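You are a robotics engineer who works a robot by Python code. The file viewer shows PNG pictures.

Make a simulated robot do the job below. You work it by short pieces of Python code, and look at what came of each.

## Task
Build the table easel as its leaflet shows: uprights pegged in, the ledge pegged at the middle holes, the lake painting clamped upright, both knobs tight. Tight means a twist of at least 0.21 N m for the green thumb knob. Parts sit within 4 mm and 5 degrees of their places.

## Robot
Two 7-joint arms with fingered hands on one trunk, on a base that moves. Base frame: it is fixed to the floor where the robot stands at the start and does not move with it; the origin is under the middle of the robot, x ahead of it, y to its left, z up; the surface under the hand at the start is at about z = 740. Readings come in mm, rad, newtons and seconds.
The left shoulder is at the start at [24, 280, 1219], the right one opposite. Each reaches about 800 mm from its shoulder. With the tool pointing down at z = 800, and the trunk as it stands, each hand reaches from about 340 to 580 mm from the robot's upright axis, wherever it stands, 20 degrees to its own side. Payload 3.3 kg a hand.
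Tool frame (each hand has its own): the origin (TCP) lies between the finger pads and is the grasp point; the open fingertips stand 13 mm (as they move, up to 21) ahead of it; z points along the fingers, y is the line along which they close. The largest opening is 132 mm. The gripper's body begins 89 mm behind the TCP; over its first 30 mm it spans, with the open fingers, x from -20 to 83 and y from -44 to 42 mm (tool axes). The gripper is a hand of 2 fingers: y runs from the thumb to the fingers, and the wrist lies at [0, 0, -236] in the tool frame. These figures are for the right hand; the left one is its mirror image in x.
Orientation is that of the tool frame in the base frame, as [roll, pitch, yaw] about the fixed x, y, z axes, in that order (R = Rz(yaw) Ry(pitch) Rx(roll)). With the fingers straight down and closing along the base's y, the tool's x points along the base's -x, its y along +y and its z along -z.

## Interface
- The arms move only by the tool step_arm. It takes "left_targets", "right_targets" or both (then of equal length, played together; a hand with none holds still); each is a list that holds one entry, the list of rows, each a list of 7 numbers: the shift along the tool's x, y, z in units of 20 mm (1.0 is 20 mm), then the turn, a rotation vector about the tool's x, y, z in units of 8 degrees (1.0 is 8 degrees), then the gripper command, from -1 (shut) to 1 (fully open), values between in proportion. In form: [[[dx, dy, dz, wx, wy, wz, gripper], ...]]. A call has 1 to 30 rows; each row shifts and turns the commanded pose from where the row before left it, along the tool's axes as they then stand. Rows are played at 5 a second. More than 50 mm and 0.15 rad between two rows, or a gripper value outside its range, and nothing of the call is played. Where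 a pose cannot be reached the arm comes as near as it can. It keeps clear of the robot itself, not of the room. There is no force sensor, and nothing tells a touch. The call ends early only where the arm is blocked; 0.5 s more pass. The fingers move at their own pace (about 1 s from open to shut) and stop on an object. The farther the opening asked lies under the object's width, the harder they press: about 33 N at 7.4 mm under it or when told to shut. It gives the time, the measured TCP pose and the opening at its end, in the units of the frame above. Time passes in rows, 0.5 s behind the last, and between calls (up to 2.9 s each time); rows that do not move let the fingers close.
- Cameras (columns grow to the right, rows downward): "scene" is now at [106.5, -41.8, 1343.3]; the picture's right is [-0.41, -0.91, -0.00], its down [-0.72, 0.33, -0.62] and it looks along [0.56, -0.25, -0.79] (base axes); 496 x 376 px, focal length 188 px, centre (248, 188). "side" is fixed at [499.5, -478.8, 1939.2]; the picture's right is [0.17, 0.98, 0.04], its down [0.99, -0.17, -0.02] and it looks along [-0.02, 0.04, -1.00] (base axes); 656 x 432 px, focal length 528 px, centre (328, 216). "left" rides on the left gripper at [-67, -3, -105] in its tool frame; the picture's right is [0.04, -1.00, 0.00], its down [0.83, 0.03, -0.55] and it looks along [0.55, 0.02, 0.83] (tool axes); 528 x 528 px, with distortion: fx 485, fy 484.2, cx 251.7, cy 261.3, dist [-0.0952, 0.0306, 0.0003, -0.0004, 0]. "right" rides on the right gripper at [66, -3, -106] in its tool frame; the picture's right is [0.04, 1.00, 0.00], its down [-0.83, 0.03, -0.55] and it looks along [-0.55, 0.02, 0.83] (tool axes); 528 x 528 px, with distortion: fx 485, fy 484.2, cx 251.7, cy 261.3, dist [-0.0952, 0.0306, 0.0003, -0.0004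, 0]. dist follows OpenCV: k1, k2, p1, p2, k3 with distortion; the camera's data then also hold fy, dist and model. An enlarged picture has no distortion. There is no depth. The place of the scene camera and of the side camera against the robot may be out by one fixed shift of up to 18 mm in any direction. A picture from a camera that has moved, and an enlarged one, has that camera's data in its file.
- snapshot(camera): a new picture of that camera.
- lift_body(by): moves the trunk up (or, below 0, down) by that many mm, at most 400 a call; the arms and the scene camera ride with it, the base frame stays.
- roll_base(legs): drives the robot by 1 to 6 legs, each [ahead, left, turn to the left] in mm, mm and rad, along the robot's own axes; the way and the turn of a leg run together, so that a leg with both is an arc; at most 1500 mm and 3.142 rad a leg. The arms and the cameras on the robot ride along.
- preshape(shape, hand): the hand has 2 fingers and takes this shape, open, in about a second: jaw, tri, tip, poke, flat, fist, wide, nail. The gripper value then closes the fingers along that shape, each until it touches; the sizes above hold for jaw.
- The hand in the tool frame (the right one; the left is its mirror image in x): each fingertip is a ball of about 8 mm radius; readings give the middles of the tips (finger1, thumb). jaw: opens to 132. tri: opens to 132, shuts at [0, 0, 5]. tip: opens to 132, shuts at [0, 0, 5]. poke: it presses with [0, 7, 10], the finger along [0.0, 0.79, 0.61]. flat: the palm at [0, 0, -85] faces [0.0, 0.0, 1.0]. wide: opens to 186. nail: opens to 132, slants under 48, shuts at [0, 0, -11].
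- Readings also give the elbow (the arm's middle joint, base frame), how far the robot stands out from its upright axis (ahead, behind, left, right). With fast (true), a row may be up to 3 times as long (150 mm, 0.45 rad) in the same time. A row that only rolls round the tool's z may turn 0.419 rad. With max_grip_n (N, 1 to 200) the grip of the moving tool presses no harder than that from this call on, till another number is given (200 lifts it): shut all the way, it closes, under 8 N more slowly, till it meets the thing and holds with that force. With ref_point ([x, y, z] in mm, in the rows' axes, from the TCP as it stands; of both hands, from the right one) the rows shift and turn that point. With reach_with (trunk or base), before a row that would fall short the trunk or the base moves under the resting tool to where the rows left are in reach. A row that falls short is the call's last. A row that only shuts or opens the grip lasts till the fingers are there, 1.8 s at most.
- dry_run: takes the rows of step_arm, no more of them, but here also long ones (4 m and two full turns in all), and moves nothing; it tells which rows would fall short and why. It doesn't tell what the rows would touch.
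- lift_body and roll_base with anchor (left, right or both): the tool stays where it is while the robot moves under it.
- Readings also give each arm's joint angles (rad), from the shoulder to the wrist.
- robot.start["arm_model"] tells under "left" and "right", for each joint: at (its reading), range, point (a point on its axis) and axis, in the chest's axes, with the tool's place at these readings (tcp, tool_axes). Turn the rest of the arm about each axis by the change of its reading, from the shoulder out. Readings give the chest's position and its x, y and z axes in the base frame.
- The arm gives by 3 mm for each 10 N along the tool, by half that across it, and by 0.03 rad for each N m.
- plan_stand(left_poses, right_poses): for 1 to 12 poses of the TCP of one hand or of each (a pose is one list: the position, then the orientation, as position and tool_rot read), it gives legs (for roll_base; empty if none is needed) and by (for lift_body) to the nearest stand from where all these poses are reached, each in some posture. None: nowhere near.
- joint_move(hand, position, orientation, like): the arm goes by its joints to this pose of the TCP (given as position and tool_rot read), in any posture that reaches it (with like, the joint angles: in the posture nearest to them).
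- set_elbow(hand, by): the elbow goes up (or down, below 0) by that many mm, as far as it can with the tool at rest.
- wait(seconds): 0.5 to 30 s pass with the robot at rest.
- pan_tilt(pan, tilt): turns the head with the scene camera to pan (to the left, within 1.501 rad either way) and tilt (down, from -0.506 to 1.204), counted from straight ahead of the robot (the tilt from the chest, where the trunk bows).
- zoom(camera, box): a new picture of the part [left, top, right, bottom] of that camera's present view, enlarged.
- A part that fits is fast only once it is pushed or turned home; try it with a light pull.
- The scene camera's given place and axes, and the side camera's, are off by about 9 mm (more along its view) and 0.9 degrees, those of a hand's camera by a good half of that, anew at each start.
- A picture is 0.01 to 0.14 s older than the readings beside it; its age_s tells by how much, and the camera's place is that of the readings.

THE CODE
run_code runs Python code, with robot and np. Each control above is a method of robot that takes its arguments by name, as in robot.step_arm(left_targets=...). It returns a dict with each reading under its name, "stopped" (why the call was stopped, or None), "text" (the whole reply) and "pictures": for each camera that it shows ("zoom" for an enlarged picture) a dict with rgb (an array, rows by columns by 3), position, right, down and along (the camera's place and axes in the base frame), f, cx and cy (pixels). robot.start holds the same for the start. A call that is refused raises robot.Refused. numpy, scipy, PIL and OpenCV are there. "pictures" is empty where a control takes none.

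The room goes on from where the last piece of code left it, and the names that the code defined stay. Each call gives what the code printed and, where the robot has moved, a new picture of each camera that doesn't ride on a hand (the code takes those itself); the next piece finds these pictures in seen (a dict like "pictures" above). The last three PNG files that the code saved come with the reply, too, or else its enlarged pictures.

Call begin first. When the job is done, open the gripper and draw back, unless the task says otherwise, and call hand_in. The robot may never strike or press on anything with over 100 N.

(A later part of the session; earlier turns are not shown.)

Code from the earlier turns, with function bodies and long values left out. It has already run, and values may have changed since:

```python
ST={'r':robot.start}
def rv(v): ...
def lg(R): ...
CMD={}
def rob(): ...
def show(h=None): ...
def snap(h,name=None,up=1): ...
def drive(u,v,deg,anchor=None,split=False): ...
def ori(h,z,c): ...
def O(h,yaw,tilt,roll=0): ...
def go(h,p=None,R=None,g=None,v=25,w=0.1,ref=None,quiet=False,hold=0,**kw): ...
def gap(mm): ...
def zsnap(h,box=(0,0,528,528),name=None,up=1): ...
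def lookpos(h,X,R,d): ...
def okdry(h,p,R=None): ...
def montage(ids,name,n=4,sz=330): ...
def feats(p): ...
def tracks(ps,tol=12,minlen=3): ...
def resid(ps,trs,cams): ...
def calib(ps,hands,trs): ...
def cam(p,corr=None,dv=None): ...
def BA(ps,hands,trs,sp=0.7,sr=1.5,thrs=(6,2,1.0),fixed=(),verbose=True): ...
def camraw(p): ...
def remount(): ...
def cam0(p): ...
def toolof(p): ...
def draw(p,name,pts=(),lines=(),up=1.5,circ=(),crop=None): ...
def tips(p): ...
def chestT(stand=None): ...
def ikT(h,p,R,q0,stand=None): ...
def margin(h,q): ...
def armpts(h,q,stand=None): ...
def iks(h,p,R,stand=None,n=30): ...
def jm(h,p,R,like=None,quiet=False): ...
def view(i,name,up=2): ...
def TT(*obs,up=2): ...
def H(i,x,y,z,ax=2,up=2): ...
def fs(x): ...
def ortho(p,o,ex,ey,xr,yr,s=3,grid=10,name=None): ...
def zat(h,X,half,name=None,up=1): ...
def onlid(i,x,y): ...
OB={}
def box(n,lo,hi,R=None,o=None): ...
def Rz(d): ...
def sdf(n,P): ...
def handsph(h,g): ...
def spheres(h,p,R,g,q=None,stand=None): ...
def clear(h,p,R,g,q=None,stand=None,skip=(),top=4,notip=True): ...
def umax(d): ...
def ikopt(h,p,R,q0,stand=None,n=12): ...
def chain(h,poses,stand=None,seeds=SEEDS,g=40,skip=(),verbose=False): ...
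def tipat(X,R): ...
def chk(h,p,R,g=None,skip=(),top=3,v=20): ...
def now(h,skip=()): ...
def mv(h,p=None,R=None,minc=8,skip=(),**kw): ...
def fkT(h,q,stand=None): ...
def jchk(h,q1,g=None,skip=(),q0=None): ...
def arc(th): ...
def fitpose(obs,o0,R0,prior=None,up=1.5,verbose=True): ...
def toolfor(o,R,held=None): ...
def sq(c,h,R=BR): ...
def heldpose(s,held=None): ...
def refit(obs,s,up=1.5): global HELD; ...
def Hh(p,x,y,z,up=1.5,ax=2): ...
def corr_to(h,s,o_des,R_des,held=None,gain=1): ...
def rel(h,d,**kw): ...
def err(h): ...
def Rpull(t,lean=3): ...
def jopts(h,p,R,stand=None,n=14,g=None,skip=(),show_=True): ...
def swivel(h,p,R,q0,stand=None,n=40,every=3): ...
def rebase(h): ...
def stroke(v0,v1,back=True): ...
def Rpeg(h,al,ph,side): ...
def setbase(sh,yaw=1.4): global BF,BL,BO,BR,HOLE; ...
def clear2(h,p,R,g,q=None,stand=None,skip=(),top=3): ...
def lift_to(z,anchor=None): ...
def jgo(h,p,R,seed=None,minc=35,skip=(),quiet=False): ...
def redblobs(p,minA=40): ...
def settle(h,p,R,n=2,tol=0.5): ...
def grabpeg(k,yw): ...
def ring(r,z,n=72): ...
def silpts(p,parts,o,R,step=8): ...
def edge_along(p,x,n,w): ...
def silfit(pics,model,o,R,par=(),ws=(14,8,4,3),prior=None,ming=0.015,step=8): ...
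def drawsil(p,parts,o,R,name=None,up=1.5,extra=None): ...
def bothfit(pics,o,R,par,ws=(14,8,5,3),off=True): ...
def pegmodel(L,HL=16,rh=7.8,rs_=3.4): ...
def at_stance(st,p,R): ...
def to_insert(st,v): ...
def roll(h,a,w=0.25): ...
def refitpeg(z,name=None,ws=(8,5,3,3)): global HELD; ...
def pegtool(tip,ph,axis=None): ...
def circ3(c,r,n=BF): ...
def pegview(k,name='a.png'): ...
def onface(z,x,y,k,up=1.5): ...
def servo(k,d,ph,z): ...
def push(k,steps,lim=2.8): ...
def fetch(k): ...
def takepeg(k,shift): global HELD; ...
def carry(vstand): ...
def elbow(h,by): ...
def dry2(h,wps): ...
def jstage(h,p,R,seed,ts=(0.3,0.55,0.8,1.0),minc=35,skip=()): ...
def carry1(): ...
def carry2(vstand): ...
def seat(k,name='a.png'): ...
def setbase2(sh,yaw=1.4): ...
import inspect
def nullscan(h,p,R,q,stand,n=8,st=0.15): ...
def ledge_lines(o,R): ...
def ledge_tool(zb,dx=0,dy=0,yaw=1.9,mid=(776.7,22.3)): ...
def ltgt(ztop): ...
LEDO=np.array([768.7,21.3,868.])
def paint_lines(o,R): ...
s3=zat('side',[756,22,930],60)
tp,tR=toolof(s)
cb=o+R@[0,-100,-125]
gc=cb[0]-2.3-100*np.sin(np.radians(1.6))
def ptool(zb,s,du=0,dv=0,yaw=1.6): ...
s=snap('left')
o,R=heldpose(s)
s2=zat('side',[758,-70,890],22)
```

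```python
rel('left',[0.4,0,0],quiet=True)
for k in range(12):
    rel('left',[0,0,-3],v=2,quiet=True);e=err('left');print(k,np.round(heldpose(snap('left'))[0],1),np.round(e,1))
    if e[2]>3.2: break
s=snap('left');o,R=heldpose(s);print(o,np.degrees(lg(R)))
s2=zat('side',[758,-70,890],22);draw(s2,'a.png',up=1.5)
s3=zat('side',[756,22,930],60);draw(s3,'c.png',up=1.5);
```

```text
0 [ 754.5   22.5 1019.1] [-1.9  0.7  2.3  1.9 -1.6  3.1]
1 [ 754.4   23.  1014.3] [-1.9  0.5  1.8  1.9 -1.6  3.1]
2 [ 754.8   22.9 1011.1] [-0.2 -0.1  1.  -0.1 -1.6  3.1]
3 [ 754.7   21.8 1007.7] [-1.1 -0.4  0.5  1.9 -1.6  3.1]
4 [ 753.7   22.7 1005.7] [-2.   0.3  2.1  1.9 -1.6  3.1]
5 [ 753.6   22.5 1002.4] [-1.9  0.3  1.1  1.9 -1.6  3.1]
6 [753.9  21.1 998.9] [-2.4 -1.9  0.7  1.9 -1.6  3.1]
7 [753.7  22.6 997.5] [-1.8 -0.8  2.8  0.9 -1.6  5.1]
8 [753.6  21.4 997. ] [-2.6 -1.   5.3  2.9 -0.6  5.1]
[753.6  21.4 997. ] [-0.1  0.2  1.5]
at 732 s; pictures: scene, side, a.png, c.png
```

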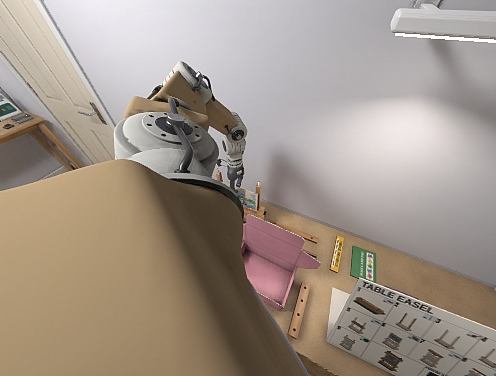

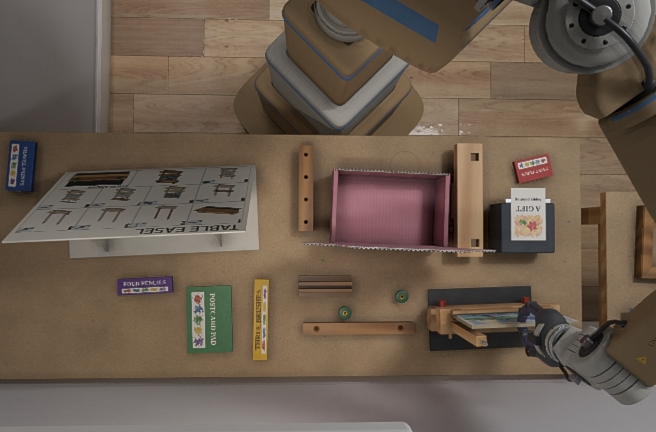

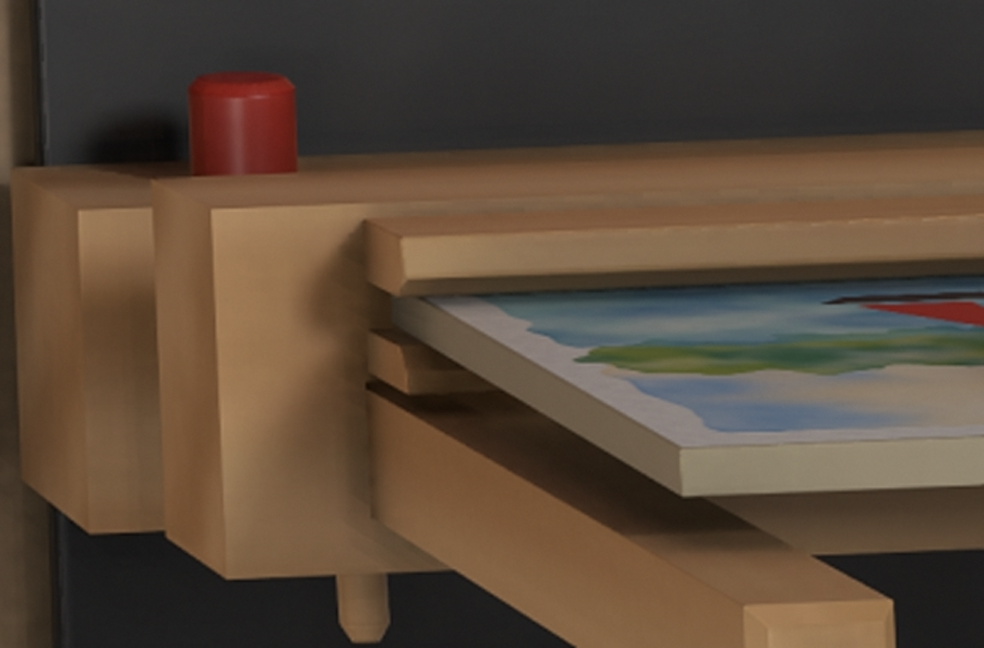

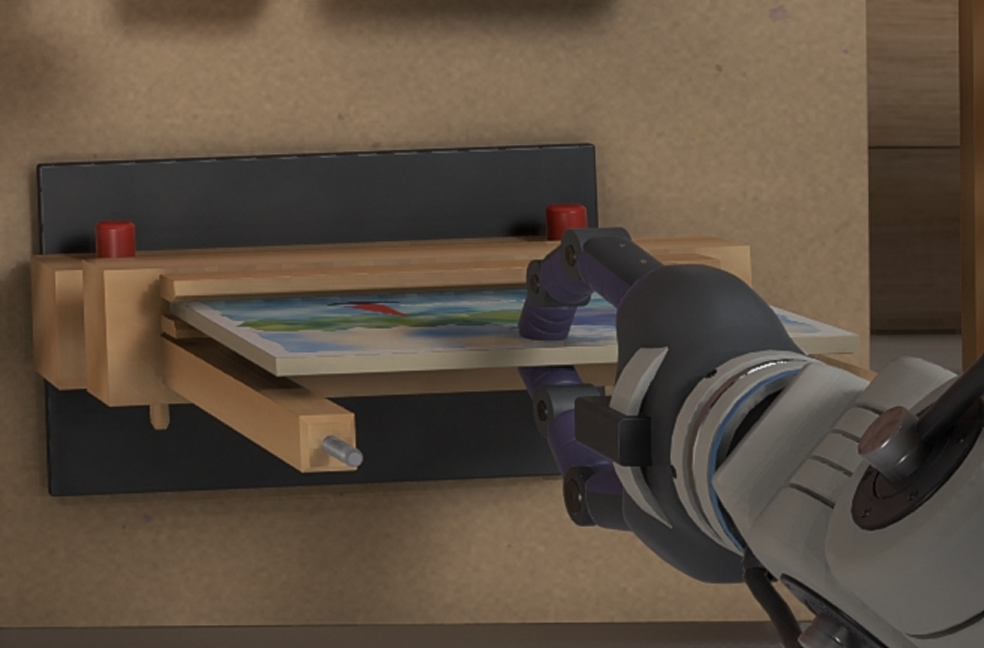

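```python
rel('left',[0.3,0,3.5],quiet=True);print(err('left'))
go('left',g=gap(12),hold=2,quiet=True);go('left',g=gap(34),hold=2,quiet=True)
rel('left',[0,0,45],v=10,quiet=True)
PO=np.array([754.5,22,997.]);box('painting',[-3,-100,-129],[3,100,0],Rz(1.5),PO)
pa=snap('left','a.png',1.5)
mv('left',CMD['left'][0]+[0,0,85],v=20)
pb=snap('left')
s2=zat('side',[758,-70,930],30);draw(s2,'b.png',up=1.5);print(pa['id'],pb['id'],s2['id'])
```

```text
[-2.7 -1.3  2.2  0.9  0.4  3. ]
left [ 754.7   21.  1115.1] z [-0.02, -0.01, -1.0] y [-1.0, -0.02, 0.02] gap 34.2  err [-2.6  0.3  2.2] rot(mrad) [-2.  -4.7  2.1] 
   q [1.39, 1.74, -1.64, 1.53, -1.33, 0.06, -0.96] elb [ 576.6   98.8 1473.2]
robot [ 171.2 -302.4  -45.6] chest z 1470.1 t 738.5 stopped None
   path [(39, 'painting', 'tip'), (77, 'upR', 'tip'), (79, 'upL', 'tip')] now [(96, 'stR', 'tip'), (97, 'stL', 'tip'), (106, 'painting', 'tip')]
360 361 362
at 738 s; pictures: scene, side, a.png, b.png
```

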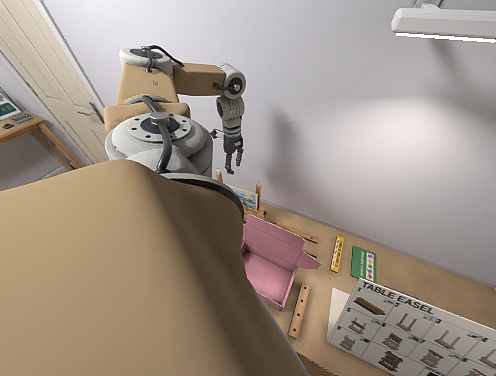

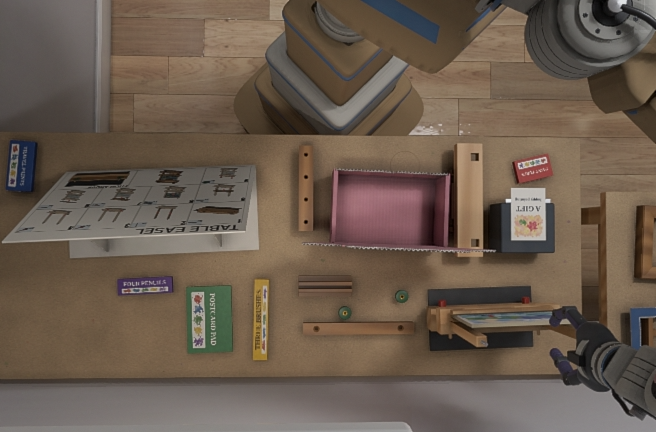

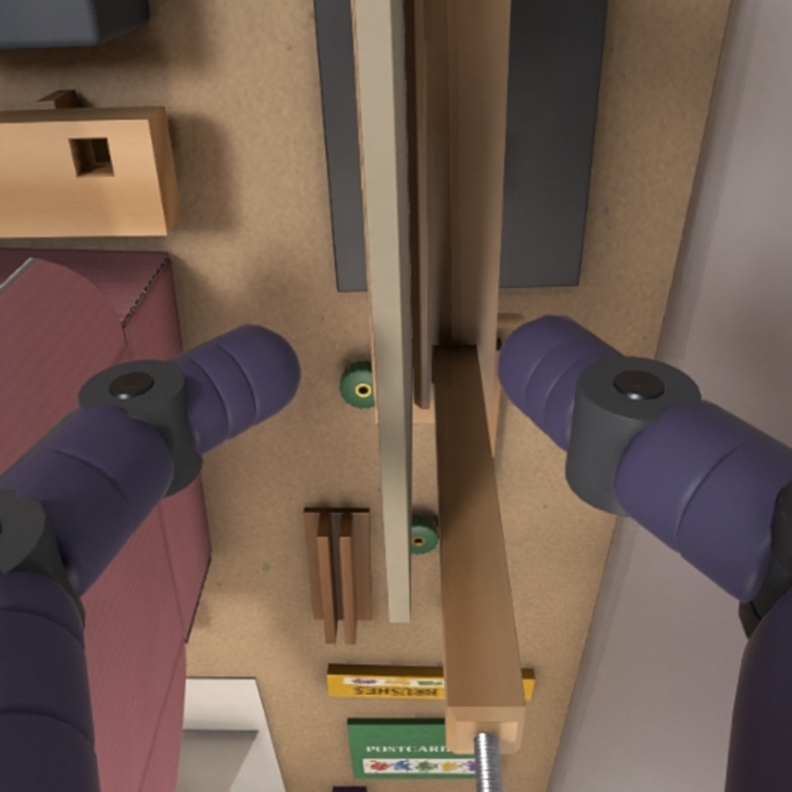

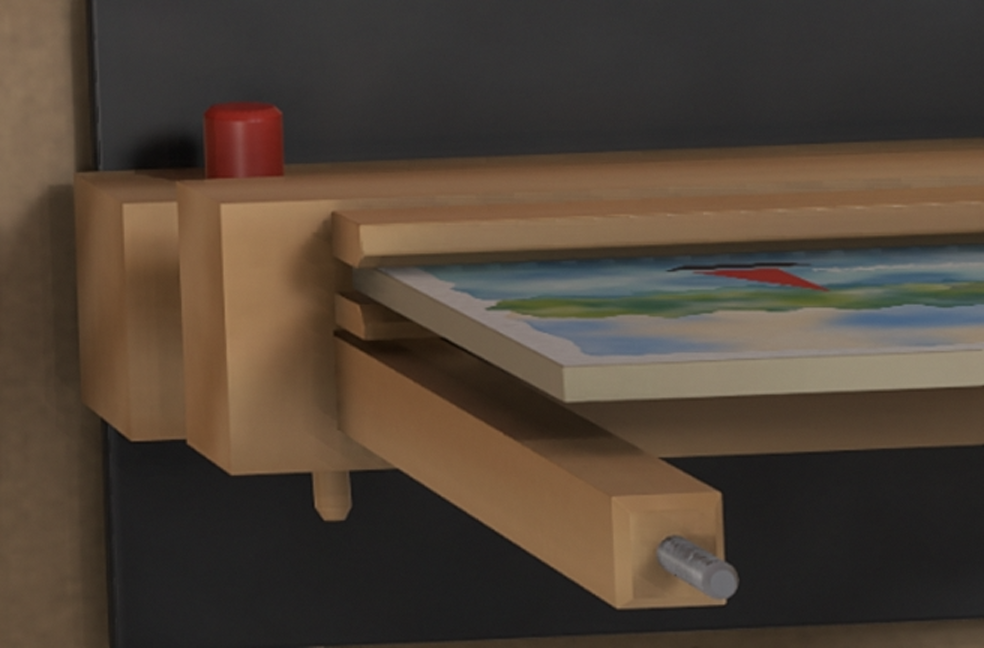

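```python
print(Hh(s2,564,367,997),Hh(s2,567,402,997),Hh(s2,984,351,997),'upright top',Hh(s2,610,495,1031),Hh(s2,725,603,1031))
q0=np.array(ST['r']['left_joint angles'])
pk=[([505,-17,950],O('left',180,0)),([505,-17,792],O('left',180,0))]
hi=[([505,-17,1000],O('left',180,0)),([520,0,1130],O('left',180,0)),([765,22,1130],O('left',91.5,0)),([765,22,1030],O('left',91.5,0))]
SK=('clamp','pbox','gift','card')
for st in [(171,-302,-45.6),(175,-200,-45),(175,-100,-45),(176,-300,-30),(176,-200,-30),(176,-400,-30),(100,-300,-30),(100,-200,-20),(100,-300,-10)]:
    for cz in (1330,1400,1470):
        b=chain('left',pk,stand=(*st,cz),seeds=[q0,[1.3,1,-1.9,1.6,-1,0,1]],g=64,skip=SK)
        print(st,cz,'pick %.2f'%b[1],[round(margin('left',q),2) for q in b[3]],np.round(b[3][-1],2).tolist())
    b=chain('left',hi,stand=(*st,1470),seeds=[q0,[1.3,1,-1.9,1.6,-1,0,1]],g=64,skip=SK)
    print(st,'   hi %.2f'%b[1],[round(margin('left',q),2) for q in b[3]],np.round(b[3][-1],2).tolist())
```

```text
[753.6 -78.3 997. ] [759.4 -77.8 997. ] [751.3  -6.9 997. ] upright top [ 768.1  -81.7 1031. ] [ 785.5  -63.  1031. ]
(171, -302, -45.6) 1330 pick -1.20 [0.03] [-0.12, 2.01, -1.45, 2.48, 0.0, -0.45, 0.85]
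(171, -302, -45.6) 1400 pick 0.15 [0.15, 0.77] [-0.08, 1.23, -1.43, 1.75, -0.06, -0.52, 0.78]
(171, -302, -45.6) 1470 pick 0.40 [0.4, 1.06] [-0.1, 0.99, -1.38, 1.37, -0.07, -0.38, 0.72]
(171, -302, -45.6)    hi -2.23 [0.21, 0.03] [-0.05, 2.22, -1.51, 2.48, 0.0, -0.22, 0.83]
(175, -200, -45) 1330 pick -1.47 [0.03] [1.77, 1.44, -2.54, 2.48, -1.01, -0.49, 1.65]
(175, -200, -45) 1400 pick 0.05 [0.05, 0.71] [0.11, 1.05, -1.33, 1.8, -0.43, -0.73, 0.96]
(175, -200, -45) 1470 pick 0.33 [0.33, 1.07] [0.07, 0.86, -1.33, 1.44, -0.31, -0.59, 0.8]
(175, -200, -45)    hi -2.57 [0.13, 0.03] [-0.77, 2.41, -0.6, 2.48, -0.01, -0.24, 1.45]
(175, -100, -45) 1330 pick -1.23 [0.03] [1.81, 0.64, -2.54, 2.48, -0.85, -0.43, 2.35]
(175, -100, -45) 1400 pick 0.14 [0.14, 0.72] [0.46, 0.81, -1.51, 1.71, -0.75, -0.77, 1.31]
(175, -100, -45) 1470 pick 0.42 [0.42, 0.93] [0.25, 0.65, -1.31, 1.34, -0.54, -0.69, 0.92]
(175, -100, -45)    hi -2.44 [0.22, 0.03] [1.47, 1.05, -1.76, 2.48, -1.44, -0.17, 2.21]
(176, -300, -30) 1330 pick -1.09 [0.03] [1.24, 1.58, -1.76, 2.48, -1.24, -0.38, 1.36]
(176, -300, -30) 1400 pick 0.21 [0.21, 0.83] [0.23, 1.1, -1.33, 1.68, -0.52, -0.55, 0.7]
(176, -300, -30) 1470 pick 0.46 [0.46, 1.05] [0.16, 0.89, -1.3, 1.3, -0.41, -0.43, 0.52]
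(176, -300, -30)    hi -2.11 [0.28, 0.03] [-0.68, 2.5, -0.64, 2.48, -0.01, -0.22, 1.22]
(176, -200, -30) 1330 pick -1.08 [0.03] [1.87, 0.84, -2.54, 2.48, -0.92, -0.4, 1.92]
(176, -200, -30) 1400 pick 0.21 [0.21, 0.74] [0.51, 0.86, -1.53, 1.66, -0.73, -0.67, 1.0]
(176, -200, -30) 1470 pick 0.48 [0.48, 0.9] [0.31, 0.69, -1.33, 1.28, -0.56, -0.59, 0.66]
(176, -200, -30)    hi -2.21 [0.28, 0.03] [1.53, 1.18, -1.77, 2.48, -1.44, -0.16, 1.82]
(176, -400, -30) 1330 pick 0.16 [0.16, 0.64] [0.08, 1.48, -1.33, 1.87, -0.35, -0.37, 0.63]
(176, -400, -30) 1400 pick 0.34 [0.34, 0.95] [0.07, 1.26, -1.35, 1.57, -0.3, -0.31, 0.55]
(176, -400, -30) 1470 pick 0.58 [0.58, 1.14] [0.05, 1.0, -1.33, 1.17, -0.27, -0.19, 0.44]
(176, -400, -30)    hi -0.45 [0.41, 0.17, 0.27, 0.03] [-1.12, 2.19, -0.34, 1.3, -0.02, 0.57, -0.41]
(100, -300, -30) 1330 pick 0.18 [0.18, 0.69] [0.67, 1.24, -1.54, 1.76, -0.77, -0.4, 0.87]
(100, -300, -30) 1400 pick 0.44 [0.44, 0.83] [0.48, 1.06, -1.45, 1.45, -0.64, -0.36, 0.7]
(100, -300, -30) 1470 pick 0.65 [0.65, 0.94] [0.38, 0.82, -1.39, 1.03, -0.53, -0.24, 0.52]
(100, -300, -30)    hi -1.27 [0.51, 0.25, 0.03] [-1.12, 2.48, -0.27, 1.11, -0.03, 0.84, -0.18]
(100, -200, -20) 1330 pick 0.34 [0.34, 0.51] [1.08, 0.71, -1.85, 1.55, -0.95, -0.35, 1.13]
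(100, -200, -20) 1400 pick 0.40 [0.4, 0.61] [0.83, 0.6, -1.67, 1.21, -0.85, -0.37, 0.85]
(100, -200, -20) 1470 pick 0.49 [0.49, 0.64] [0.64, 0.38, -1.45, 0.68, -0.72, -0.3, 0.45]
(100, -200, -20)    hi -1.46 [0.43, 0.29, 0.03] [1.56, 0.26, -2.54, 0.33, -1.01, 0.93, -0.81]
(100, -300, -10) 1330 pick 0.34 [0.34, 0.53] [1.1, 0.73, -1.83, 1.38, -0.94, -0.23, 0.8]
(100, -300, -10) 1400 pick 0.41 [0.41, 0.62] [0.87, 0.59, -1.67, 1.01, -0.84, -0.23, 0.54]
(100, -300, -10) 1470 pick 0.28 [0.5, 0.28] [0.78, 0.2, -2.24, 0.32, -0.51, 0.31, 0.76]
(100, -300, -10)    hi -1.95 [0.44, 0.3, 0.03] [1.7, 0.36, -2.54, 0.69, -0.68, 0.81, -0.63]
at 738 s; pictures: none, as the robot has not moved
```

```python
mv('left',[740,21,1120],O('left',90,0),g=gap(64),quiet=True)
drive(100,-300,-30);rebase('left');print(rob())
mv('left',[510,110,900],O('left',90,-15))
pa=snap('left','a.png',2)
mv('left',[450,-10,930],O('left',180,0))
pb=snap('left','b.png',2);print(pa['id'],pb['id'])
```

```text
[ 101.8 -298.5  -29.6]
left [512.3 110.8 899.6] z [-0.0, -0.25, -0.97] y [-1.0, -0.0, 0.0] gap 63.1  err [ 2.3  0.8 -0.4] rot(mrad) [4.8 1.5 0.1] 
   q [0.71, 1.32, -2.12, 1.26, -0.01, 0.32, -0.91] elb [ 438.8  149.4 1389.2]
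robot [ 102.  -298.4  -29.6] chest z 1471.7 t 743.4 stopped None
   path [(70, 'card', 'tip'), (71, 'gift', 'tip'), (130, 'clamp', 'tip')] now [(69, 'card', 'tip'), (70, 'gift', 'tip'), (130, 'clamp', 'tip')]
left [450.6  -9.3 927.8] z [0.0, -0.0, -1.0] y [0.0, -1.0, 0.0] gap 63.1  err [ 0.6  0.7 -2.2] rot(mrad) [-0.6 -3.   1.7] 
   q [0.81, 1.26, -1.89, 1.93, -0.58, -0.52, 0.94] elb [ 455.2  131.7 1383.9]
robot [ 102.  -298.4  -29.6] chest z 1469.2 t 747.2 stopped None
   path [(71, 'card', 'tip'), (72, 'gift', 'tip'), (91, 'pbox', 'tip')] now [(89, 'pbox', 'tip'), (110, 'card', 'tip'), (117, 'gift', 'tip')]
364 365
at 747 s; pictures: scene, side, a.png, b.png
```

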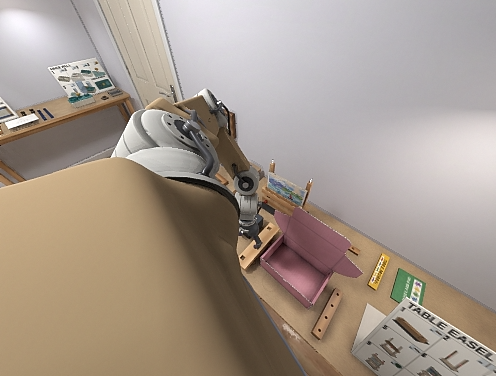

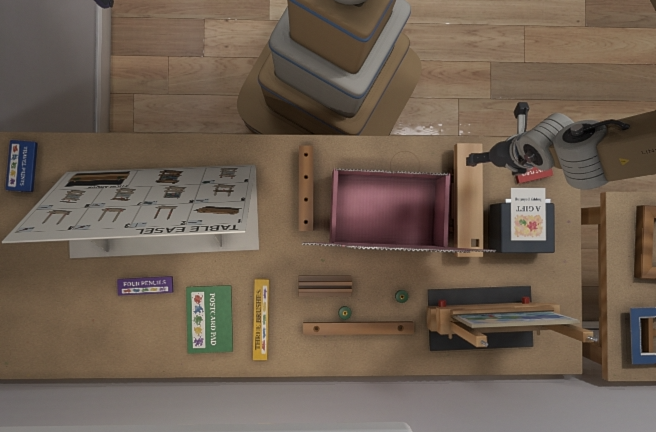

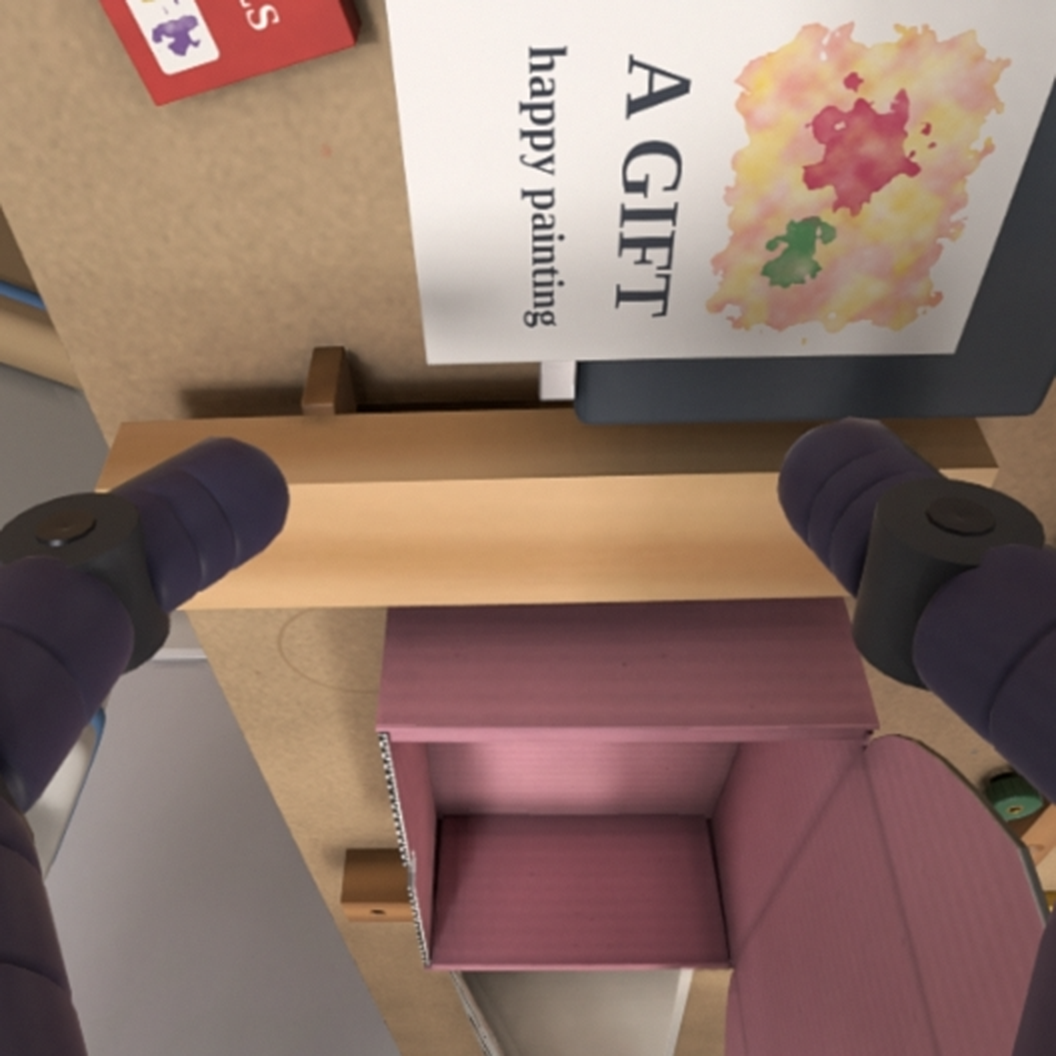

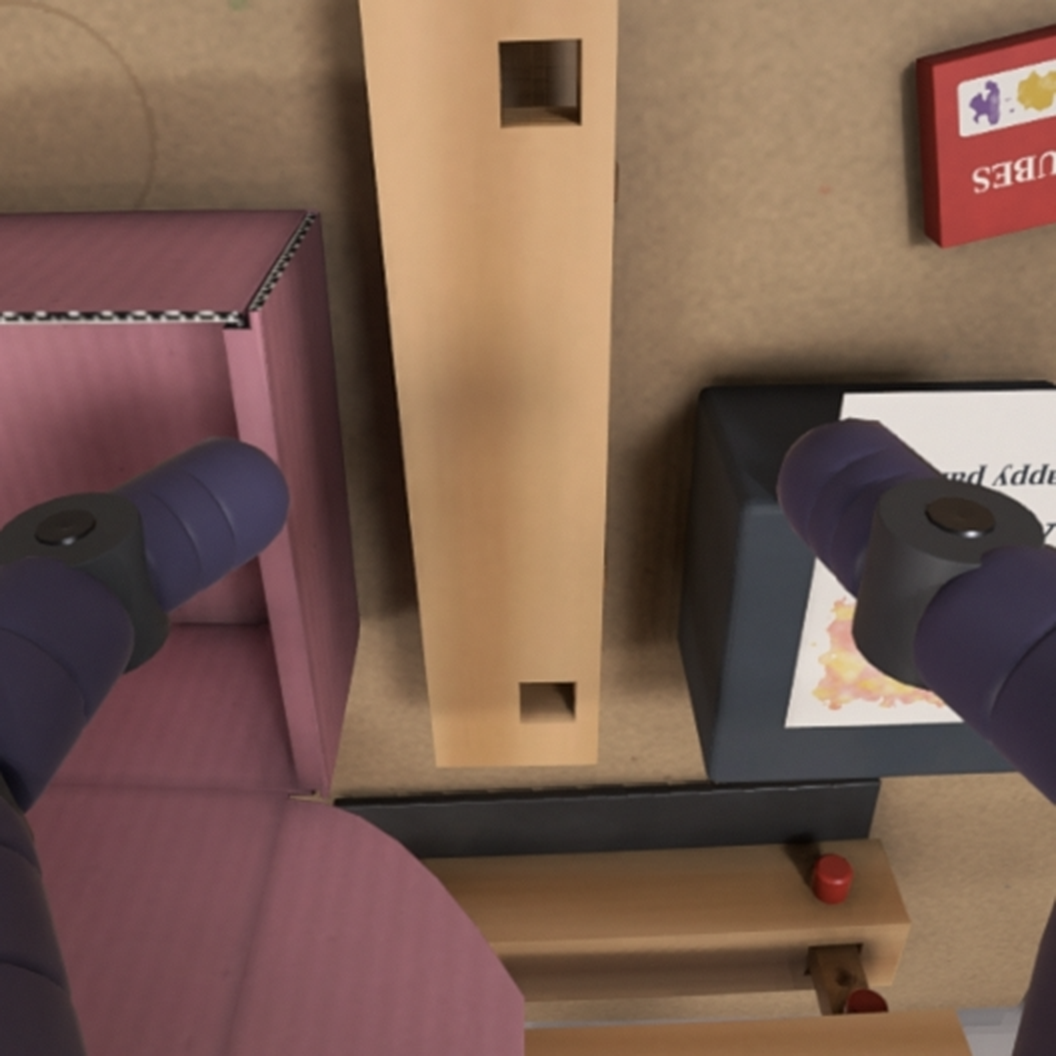

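```python
for tgt in [([400,-17,850],O('left',180,-35)),([380,-17,860],O('left',170,-25)),([350,-17,860],O('left',180,-20))]:
    print(chk('left',*tgt),dry2('left',[tgt]))
```

```text
[(43, 'clamp', 'tip'), (54, 'pbox', 'tip'), (90, 'card', 'tip')] every row is in reach
[(52, 'clamp', 'tip'), (73, 'pbox', 'tip'), (100, 'card', 'tip')] every row is in reach
[(61, 'clamp', 'tip'), (80, 'pbox', 'tip'), (109, 'card', 'tip')] every row is in reach
at 747 s; pictures: scene, side
```

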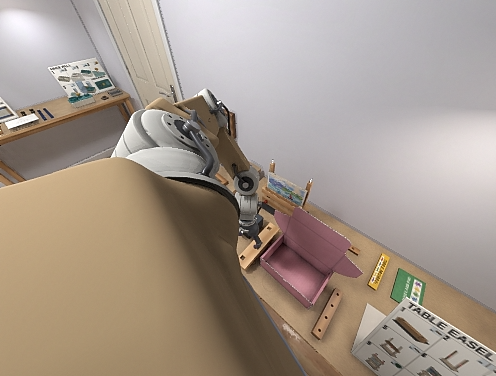

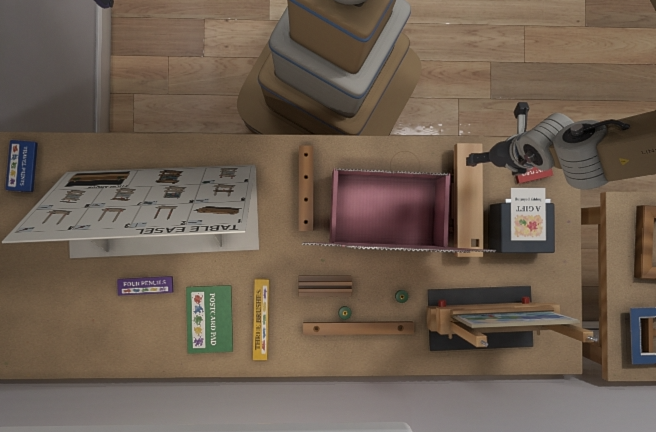

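```python
mv('left',[500,-17,880],O('left',180,0),quiet=True)
pc=snap('left','c.png',2)
mv('left',[345,-17,850],O('left',180,-20),quiet=True)
pd=snap('left','a.png',2)
tgt=([335,-17,790],O('left',180,-35));print(chk('left',*tgt),dry2('left',[tgt]))
print(pc['id'],pd['id']);show('left')
```

```text
[(39, 'clamp', 'tip'), (54, 'table', 'finger'), (111, 'pbox', 'tip')] every row is in reach
366 367
left [346.  -18.4 848.3] z [0.34, -0.0, -0.94] y [0.0, -1.0, 0.0] gap 63.1  err [ 1.  -1.4 -1.7] rot(mrad) [-1.5 -2.9  2.1] 
   q [0.24, 0.84, -2.18, 1.7, 0.84, -0.99, 0.27] elb [ 387.3   93.4 1259.9]
robot [ 101.9 -298.4  -29.6] chest z 1470.1 t 750.7 stopped None
at 751 s; pictures: scene, side, c.png, a.png
```

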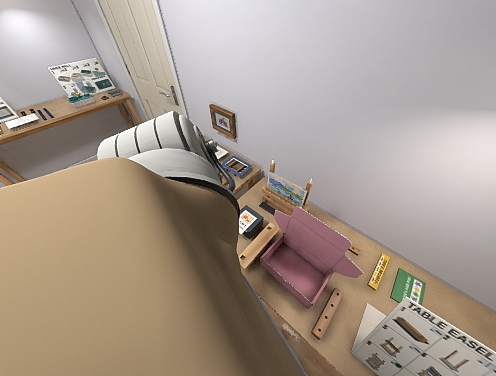

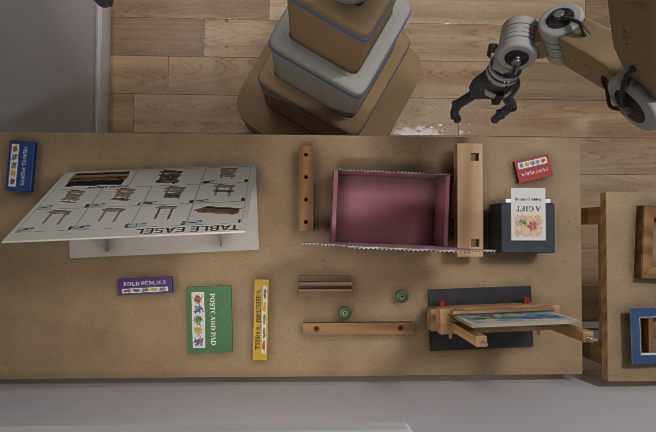

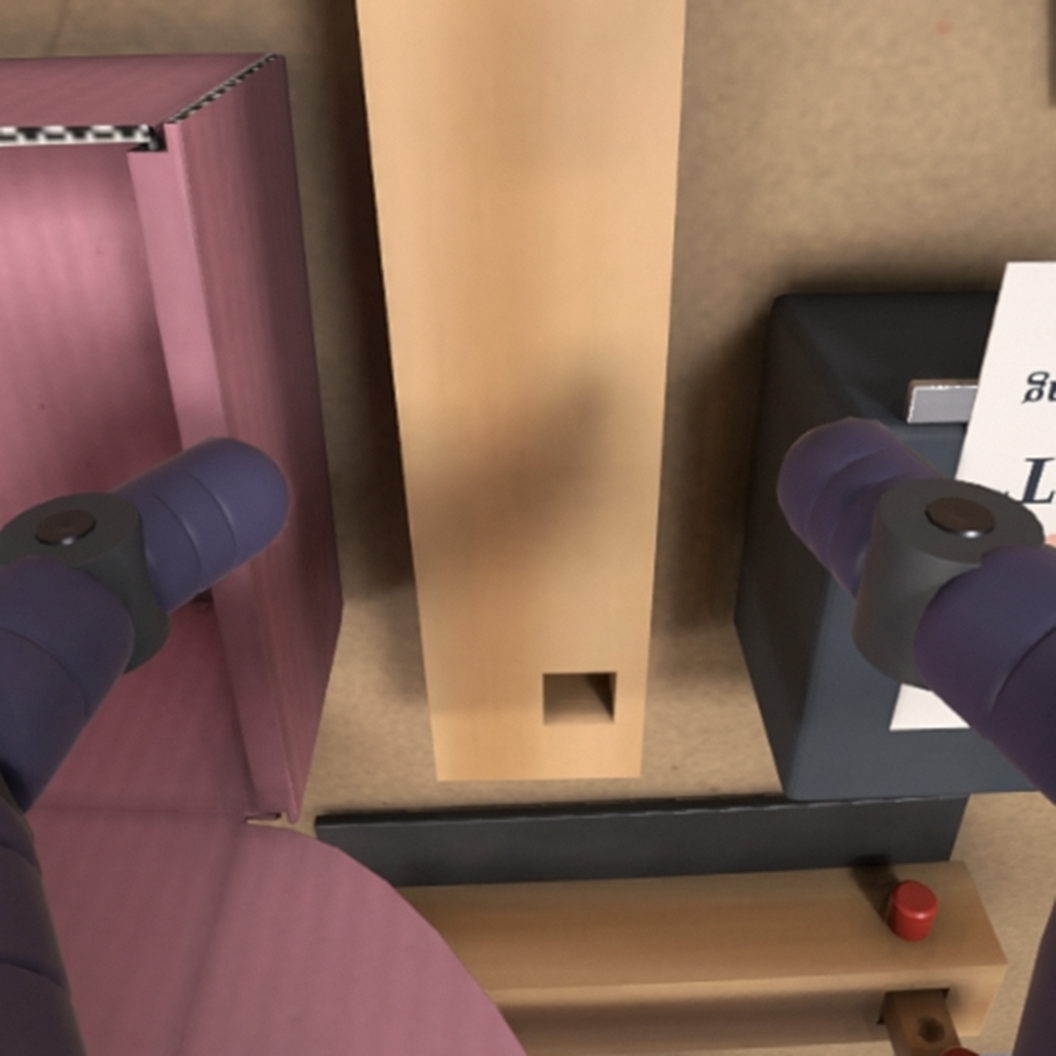

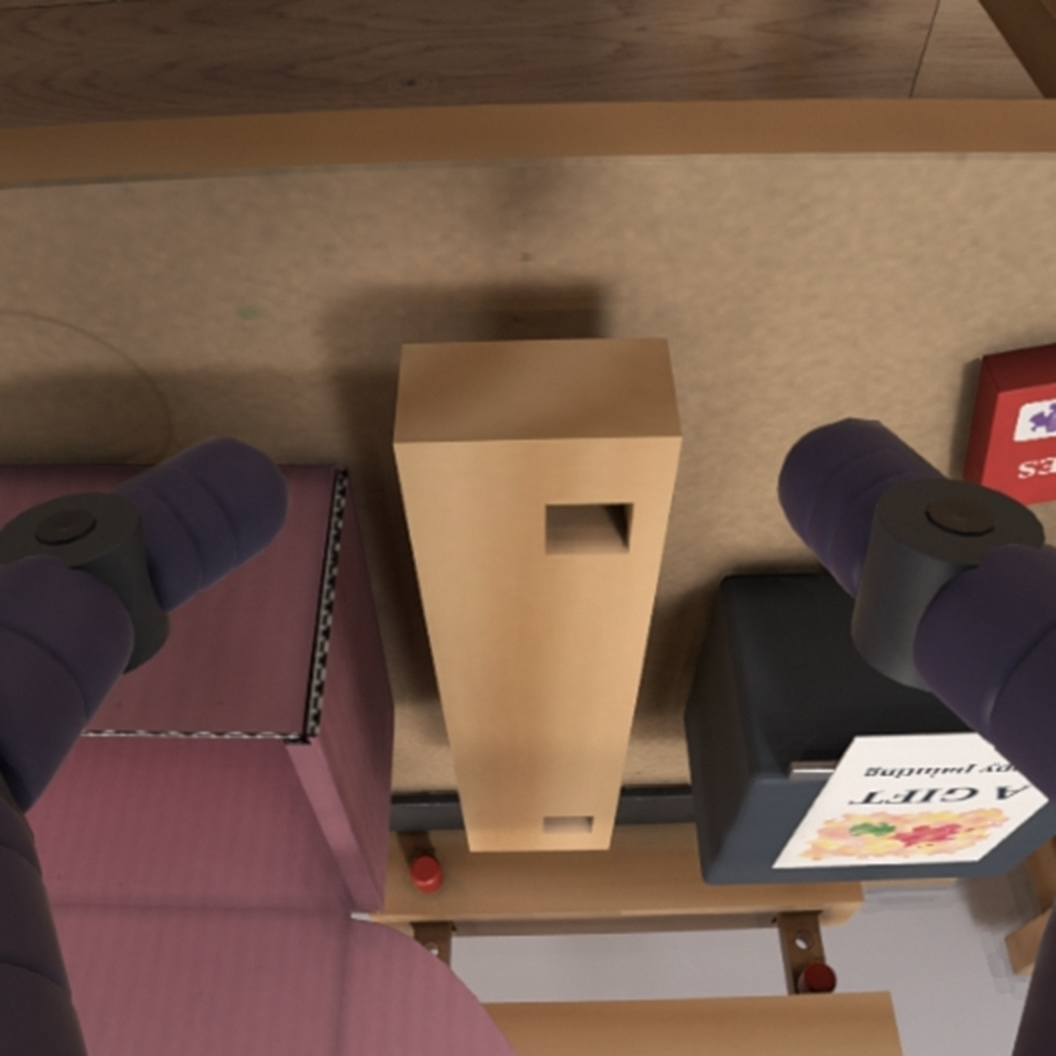

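```python
mv('left',[335,-17,780],O('left',180,-40),quiet=True)
pe=snap('left','a.png',2);print(pe['id'])
D=dict(farR=[(365,436,768),(366,438,781),(367,469,851)],farL=[(365,598,764),(366,641,776),(367,609,849)],
 h1=[(365,499,42),(367,545,505)],h2=[(365,582,39),(367,633,503)],h3=[(365,581,124),(367,629,553)],h4=[(365,502,127),(367,545,555)],
 g1=[(365,519,683),(366,543,673),(367,542,817)],g2=[(365,577,681),(366,616,672),(367,593,816)],g3=[(365,575,721),(366,614,722),(367,591,832)],g4=[(365,520,722),(366,543,724),(367,542,833)],
 pbNear=[(365,259,312),(366,177,123),(367,319,737),(364,377,726)],pbFar=[(365,328,796),(366,299,820),(367,382,911),(364,878,726)],
 giftFar=[(365,713,781),(366,787,797),(367,705,882)],card=[(365,844,393),(366,1007,262),(367,857,736),(364,427,364)],tab=[(366,907,421),(367,790,778)])
for k,o in D.items(): print(k,*TT(*o))
print('near end',H(367,393,443,795),H(367,682,436,795))
```

```text
368
farR [640.4 -45.2 795.9] [0.9 0.3 0.9]
farL [639.4  10.8 796.3] [1.  0.5 0.6]
h1 [412.4 -15.1 795.8] [0.9 0.9]
h2 [412.4   3.2 795.9] [0.7 0.7]
h3 [430.3   3.3 796.2] [0.4 0.4]
h4 [430.5 -15.1 796.1] [0.9 0.9]
g1 [601.  -15.7 796.1] [1.1 0.3 1. ]
g2 [600.9   2.9 796.1] [1.3 0.7 0.7]
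g3 [618.5   2.7 796.2] [0.9 0.5 0.6]
g4 [618.6 -15.8 796.2] [1.2 0.5 0.9]
pbNear [462.5 -69.6 824.5] [0.7 0.5 0.7 0.5]
pbFar [621.8 -76.  824.3] [1.1 0.4 1.  0.4]
giftFar [630.5  46.3 812.9] [1.4 0.8 0.7]
card [491.   66.7 815. ] [0.6 0.5 0.2 0.1]
tab [523.3  55.3 813.5] [0.4 0.4]
near end [392.6 -45.5 795. ] [392.6  10.6 795. ]
at 752 s; pictures: scene, side, a.png
```

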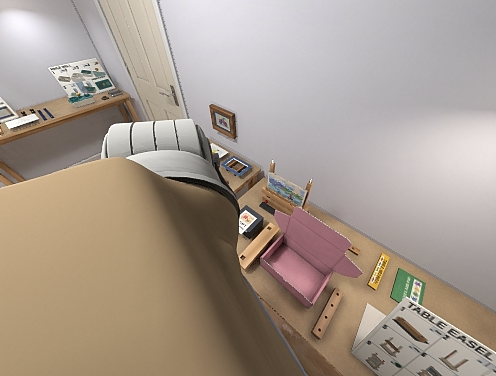

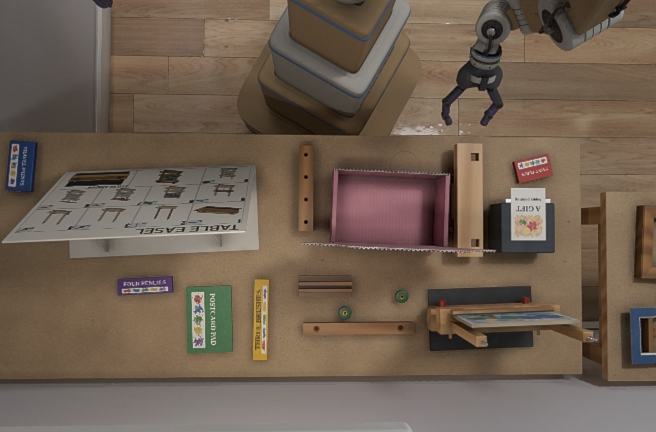

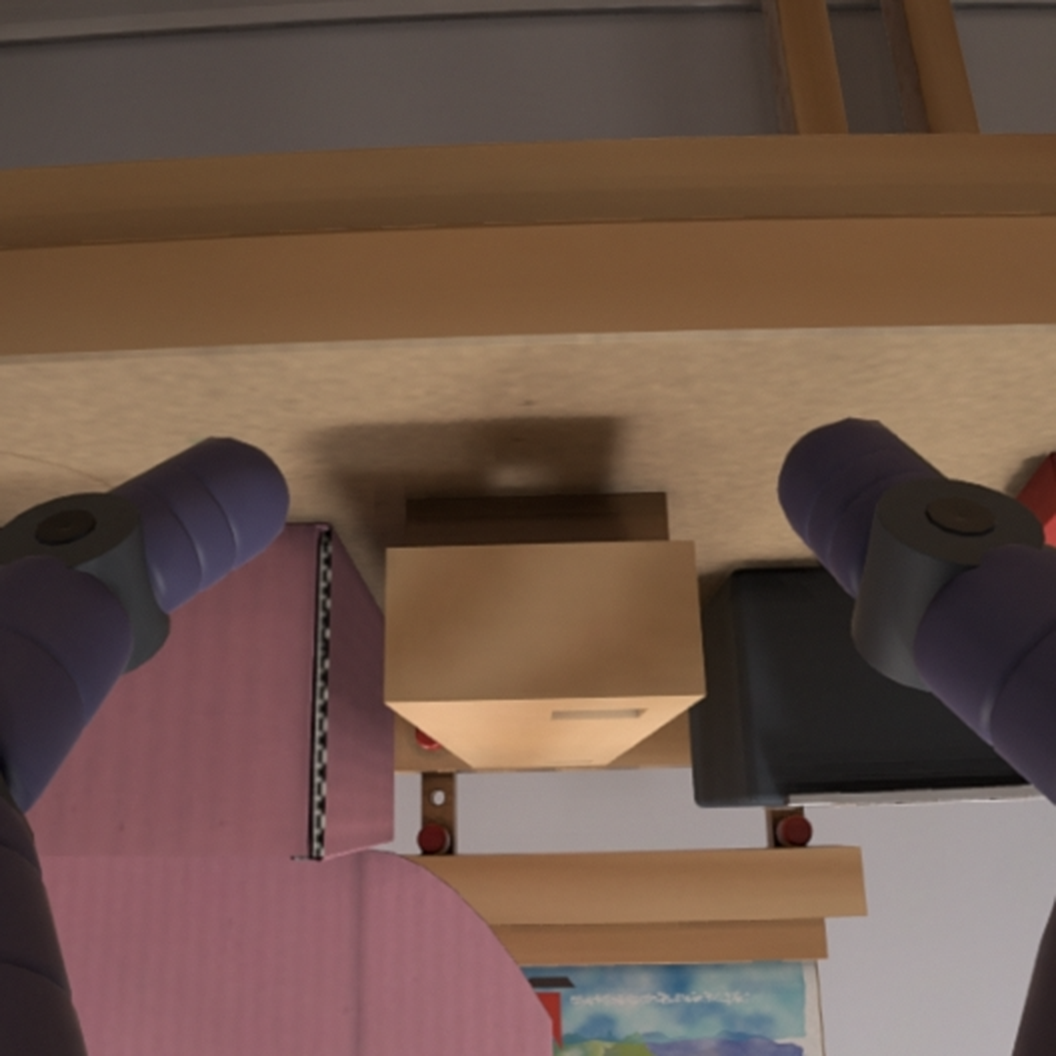

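```python
print('ear',[np.round(H(365,*p,623,ax=0)[1:]).tolist() for p in[(335,800),(380,835),(440,885),(490,950),(524,997)]])
print('ear',[np.round(H(366,*p,623,ax=0)[1:]).tolist() for p in[(290,826),(385,880),(470,980),(525,1050)]])
print('stand near',H(368,407,498,740),H(368,667,493,740))
print('stand +v end',H(364,314,347,740),H(364,344,346,740),H(364,303,403,766),H(364,333,402,766))
print('end face',H(368,387,548,391.5,ax=0),H(368,693,541,391.5,ax=0),H(368,385,703,391.5,ax=0),H(368,705,694,391.5,ax=0))
print('gift',H(366,778,297,740),H(366,735,620,740),H(367,724,577,740),H(364,577,420,812),H(364,1035,412,812))
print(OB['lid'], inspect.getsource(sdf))
```

```text
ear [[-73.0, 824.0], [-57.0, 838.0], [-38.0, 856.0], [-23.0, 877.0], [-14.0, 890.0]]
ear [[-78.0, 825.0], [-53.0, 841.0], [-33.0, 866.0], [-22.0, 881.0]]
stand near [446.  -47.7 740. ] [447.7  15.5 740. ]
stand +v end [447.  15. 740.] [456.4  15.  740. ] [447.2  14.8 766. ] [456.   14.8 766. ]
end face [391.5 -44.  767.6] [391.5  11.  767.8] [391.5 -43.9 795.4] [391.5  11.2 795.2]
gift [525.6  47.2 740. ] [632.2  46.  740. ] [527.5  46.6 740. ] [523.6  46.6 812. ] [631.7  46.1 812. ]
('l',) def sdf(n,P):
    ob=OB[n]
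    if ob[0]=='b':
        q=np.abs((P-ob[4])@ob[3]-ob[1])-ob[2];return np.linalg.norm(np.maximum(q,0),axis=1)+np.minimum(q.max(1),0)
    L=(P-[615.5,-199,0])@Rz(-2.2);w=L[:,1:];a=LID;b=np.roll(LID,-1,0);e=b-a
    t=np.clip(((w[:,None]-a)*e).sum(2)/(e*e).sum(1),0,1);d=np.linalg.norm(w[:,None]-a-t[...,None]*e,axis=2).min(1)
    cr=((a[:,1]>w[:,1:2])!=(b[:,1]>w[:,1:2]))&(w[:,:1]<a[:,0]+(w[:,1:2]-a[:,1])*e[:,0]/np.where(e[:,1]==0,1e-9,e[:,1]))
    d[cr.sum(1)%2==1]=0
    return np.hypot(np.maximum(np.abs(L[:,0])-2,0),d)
at 752 s; pictures: none, as the robot has not moved
```

```python
box('clamp',[391,-45.3,767],[641,10.8,796]);box('gift',[524,45.5,740],[633,164,813.5]);box('card',[491,66.5,812],[606,144,816]);box('tab',[518,55,810],[527,140,814])
box('pbox',[0,-248,740],[159.5,0,825],Rz(-2.3),[462.5,-69.6,0])
box('cst1',[447,-48,740],[456.5,15.5,767]);box('cst2',[575.5,-48,740],[585,15.5,767])
Rc0=O('left',180,0);c1=tipat([432,-17.2,786],Rc0)
mv('left',[370,-17,850],O('left',180,-20),g=gap(68),quiet=True)
mv('left',c1+[0,0,45],Rc0,quiet=True)
s=settle('left',c1+[0,0,45],Rc0)
mv('left',CMD['left'][0]+[0,0,-45],v=12,minc=3)
s=snap('left','a.png',1.2);print(toolof(s)[0]-c1)
go('left',g=-1,hold=4,max_grip_n=15)
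rel('left',[0,13,0],v=2.5)
s=snap('left','b.png',1.2)
s2=zat('side',[516,0,790],75,'c.png',1.5)
```

```text
left [431.9 -16.1 791.2] z [-0.01, 0.0, -1.0] y [-0.0, -1.0, -0.0] gap 67.3  err [ 0.   1.4 -1.6] rot(mrad) [1.  2.6 2.9] 
   q [0.4, 0.88, -1.69, 1.31, -0.34, -0.38, 0.72] elb [ 428.    81.8 1276.9]
robot [ 102.  -298.4  -29.6] chest z 1469.4 t 756.9 stopped None
   path [(5, 'clamp', 'tip'), (19, 'cst1', 'tip'), (20, 'pbox', 'finger')] now [(4, 'clamp', 'tip'), (18, 'cst1', 'tip'), (20, 'pbox', 'finger')]
[-0.2  0.9  0.9]
left [431.9 -16.2 790.9] z [-0.01, 0.0, -1.0] y [0.0, -1.0, -0.0] gap 50.7  err [ 0.   1.3 -1.9] rot(mrad) [0.  2.6 4.9] 
   q [0.4, 0.88, -1.69, 1.31, -0.34, -0.38, 0.72] elb [ 424.9   75.  1276.8]
robot [ 102.  -298.4  -29.6] chest z 1469.3 t 758.4 stopped None
left [432.4  -3.2 790.9] z [-0.01, 0.0, -1.0] y [-0.0, -1.0, -0.0] gap 50.7  err [ 0.5  1.3 -1.9] rot(mrad) [0.  2.6 0.9] 
   q [0.41, 0.9, -1.74, 1.3, -0.3, -0.34, 0.72] elb [ 429.9   81.2 1284.3]
robot [ 102.  -298.4  -29.6] chest z 1469.7 t 759.9 stopped None
at 760 s; pictures: scene, side, a.png, b.png, c.png
```

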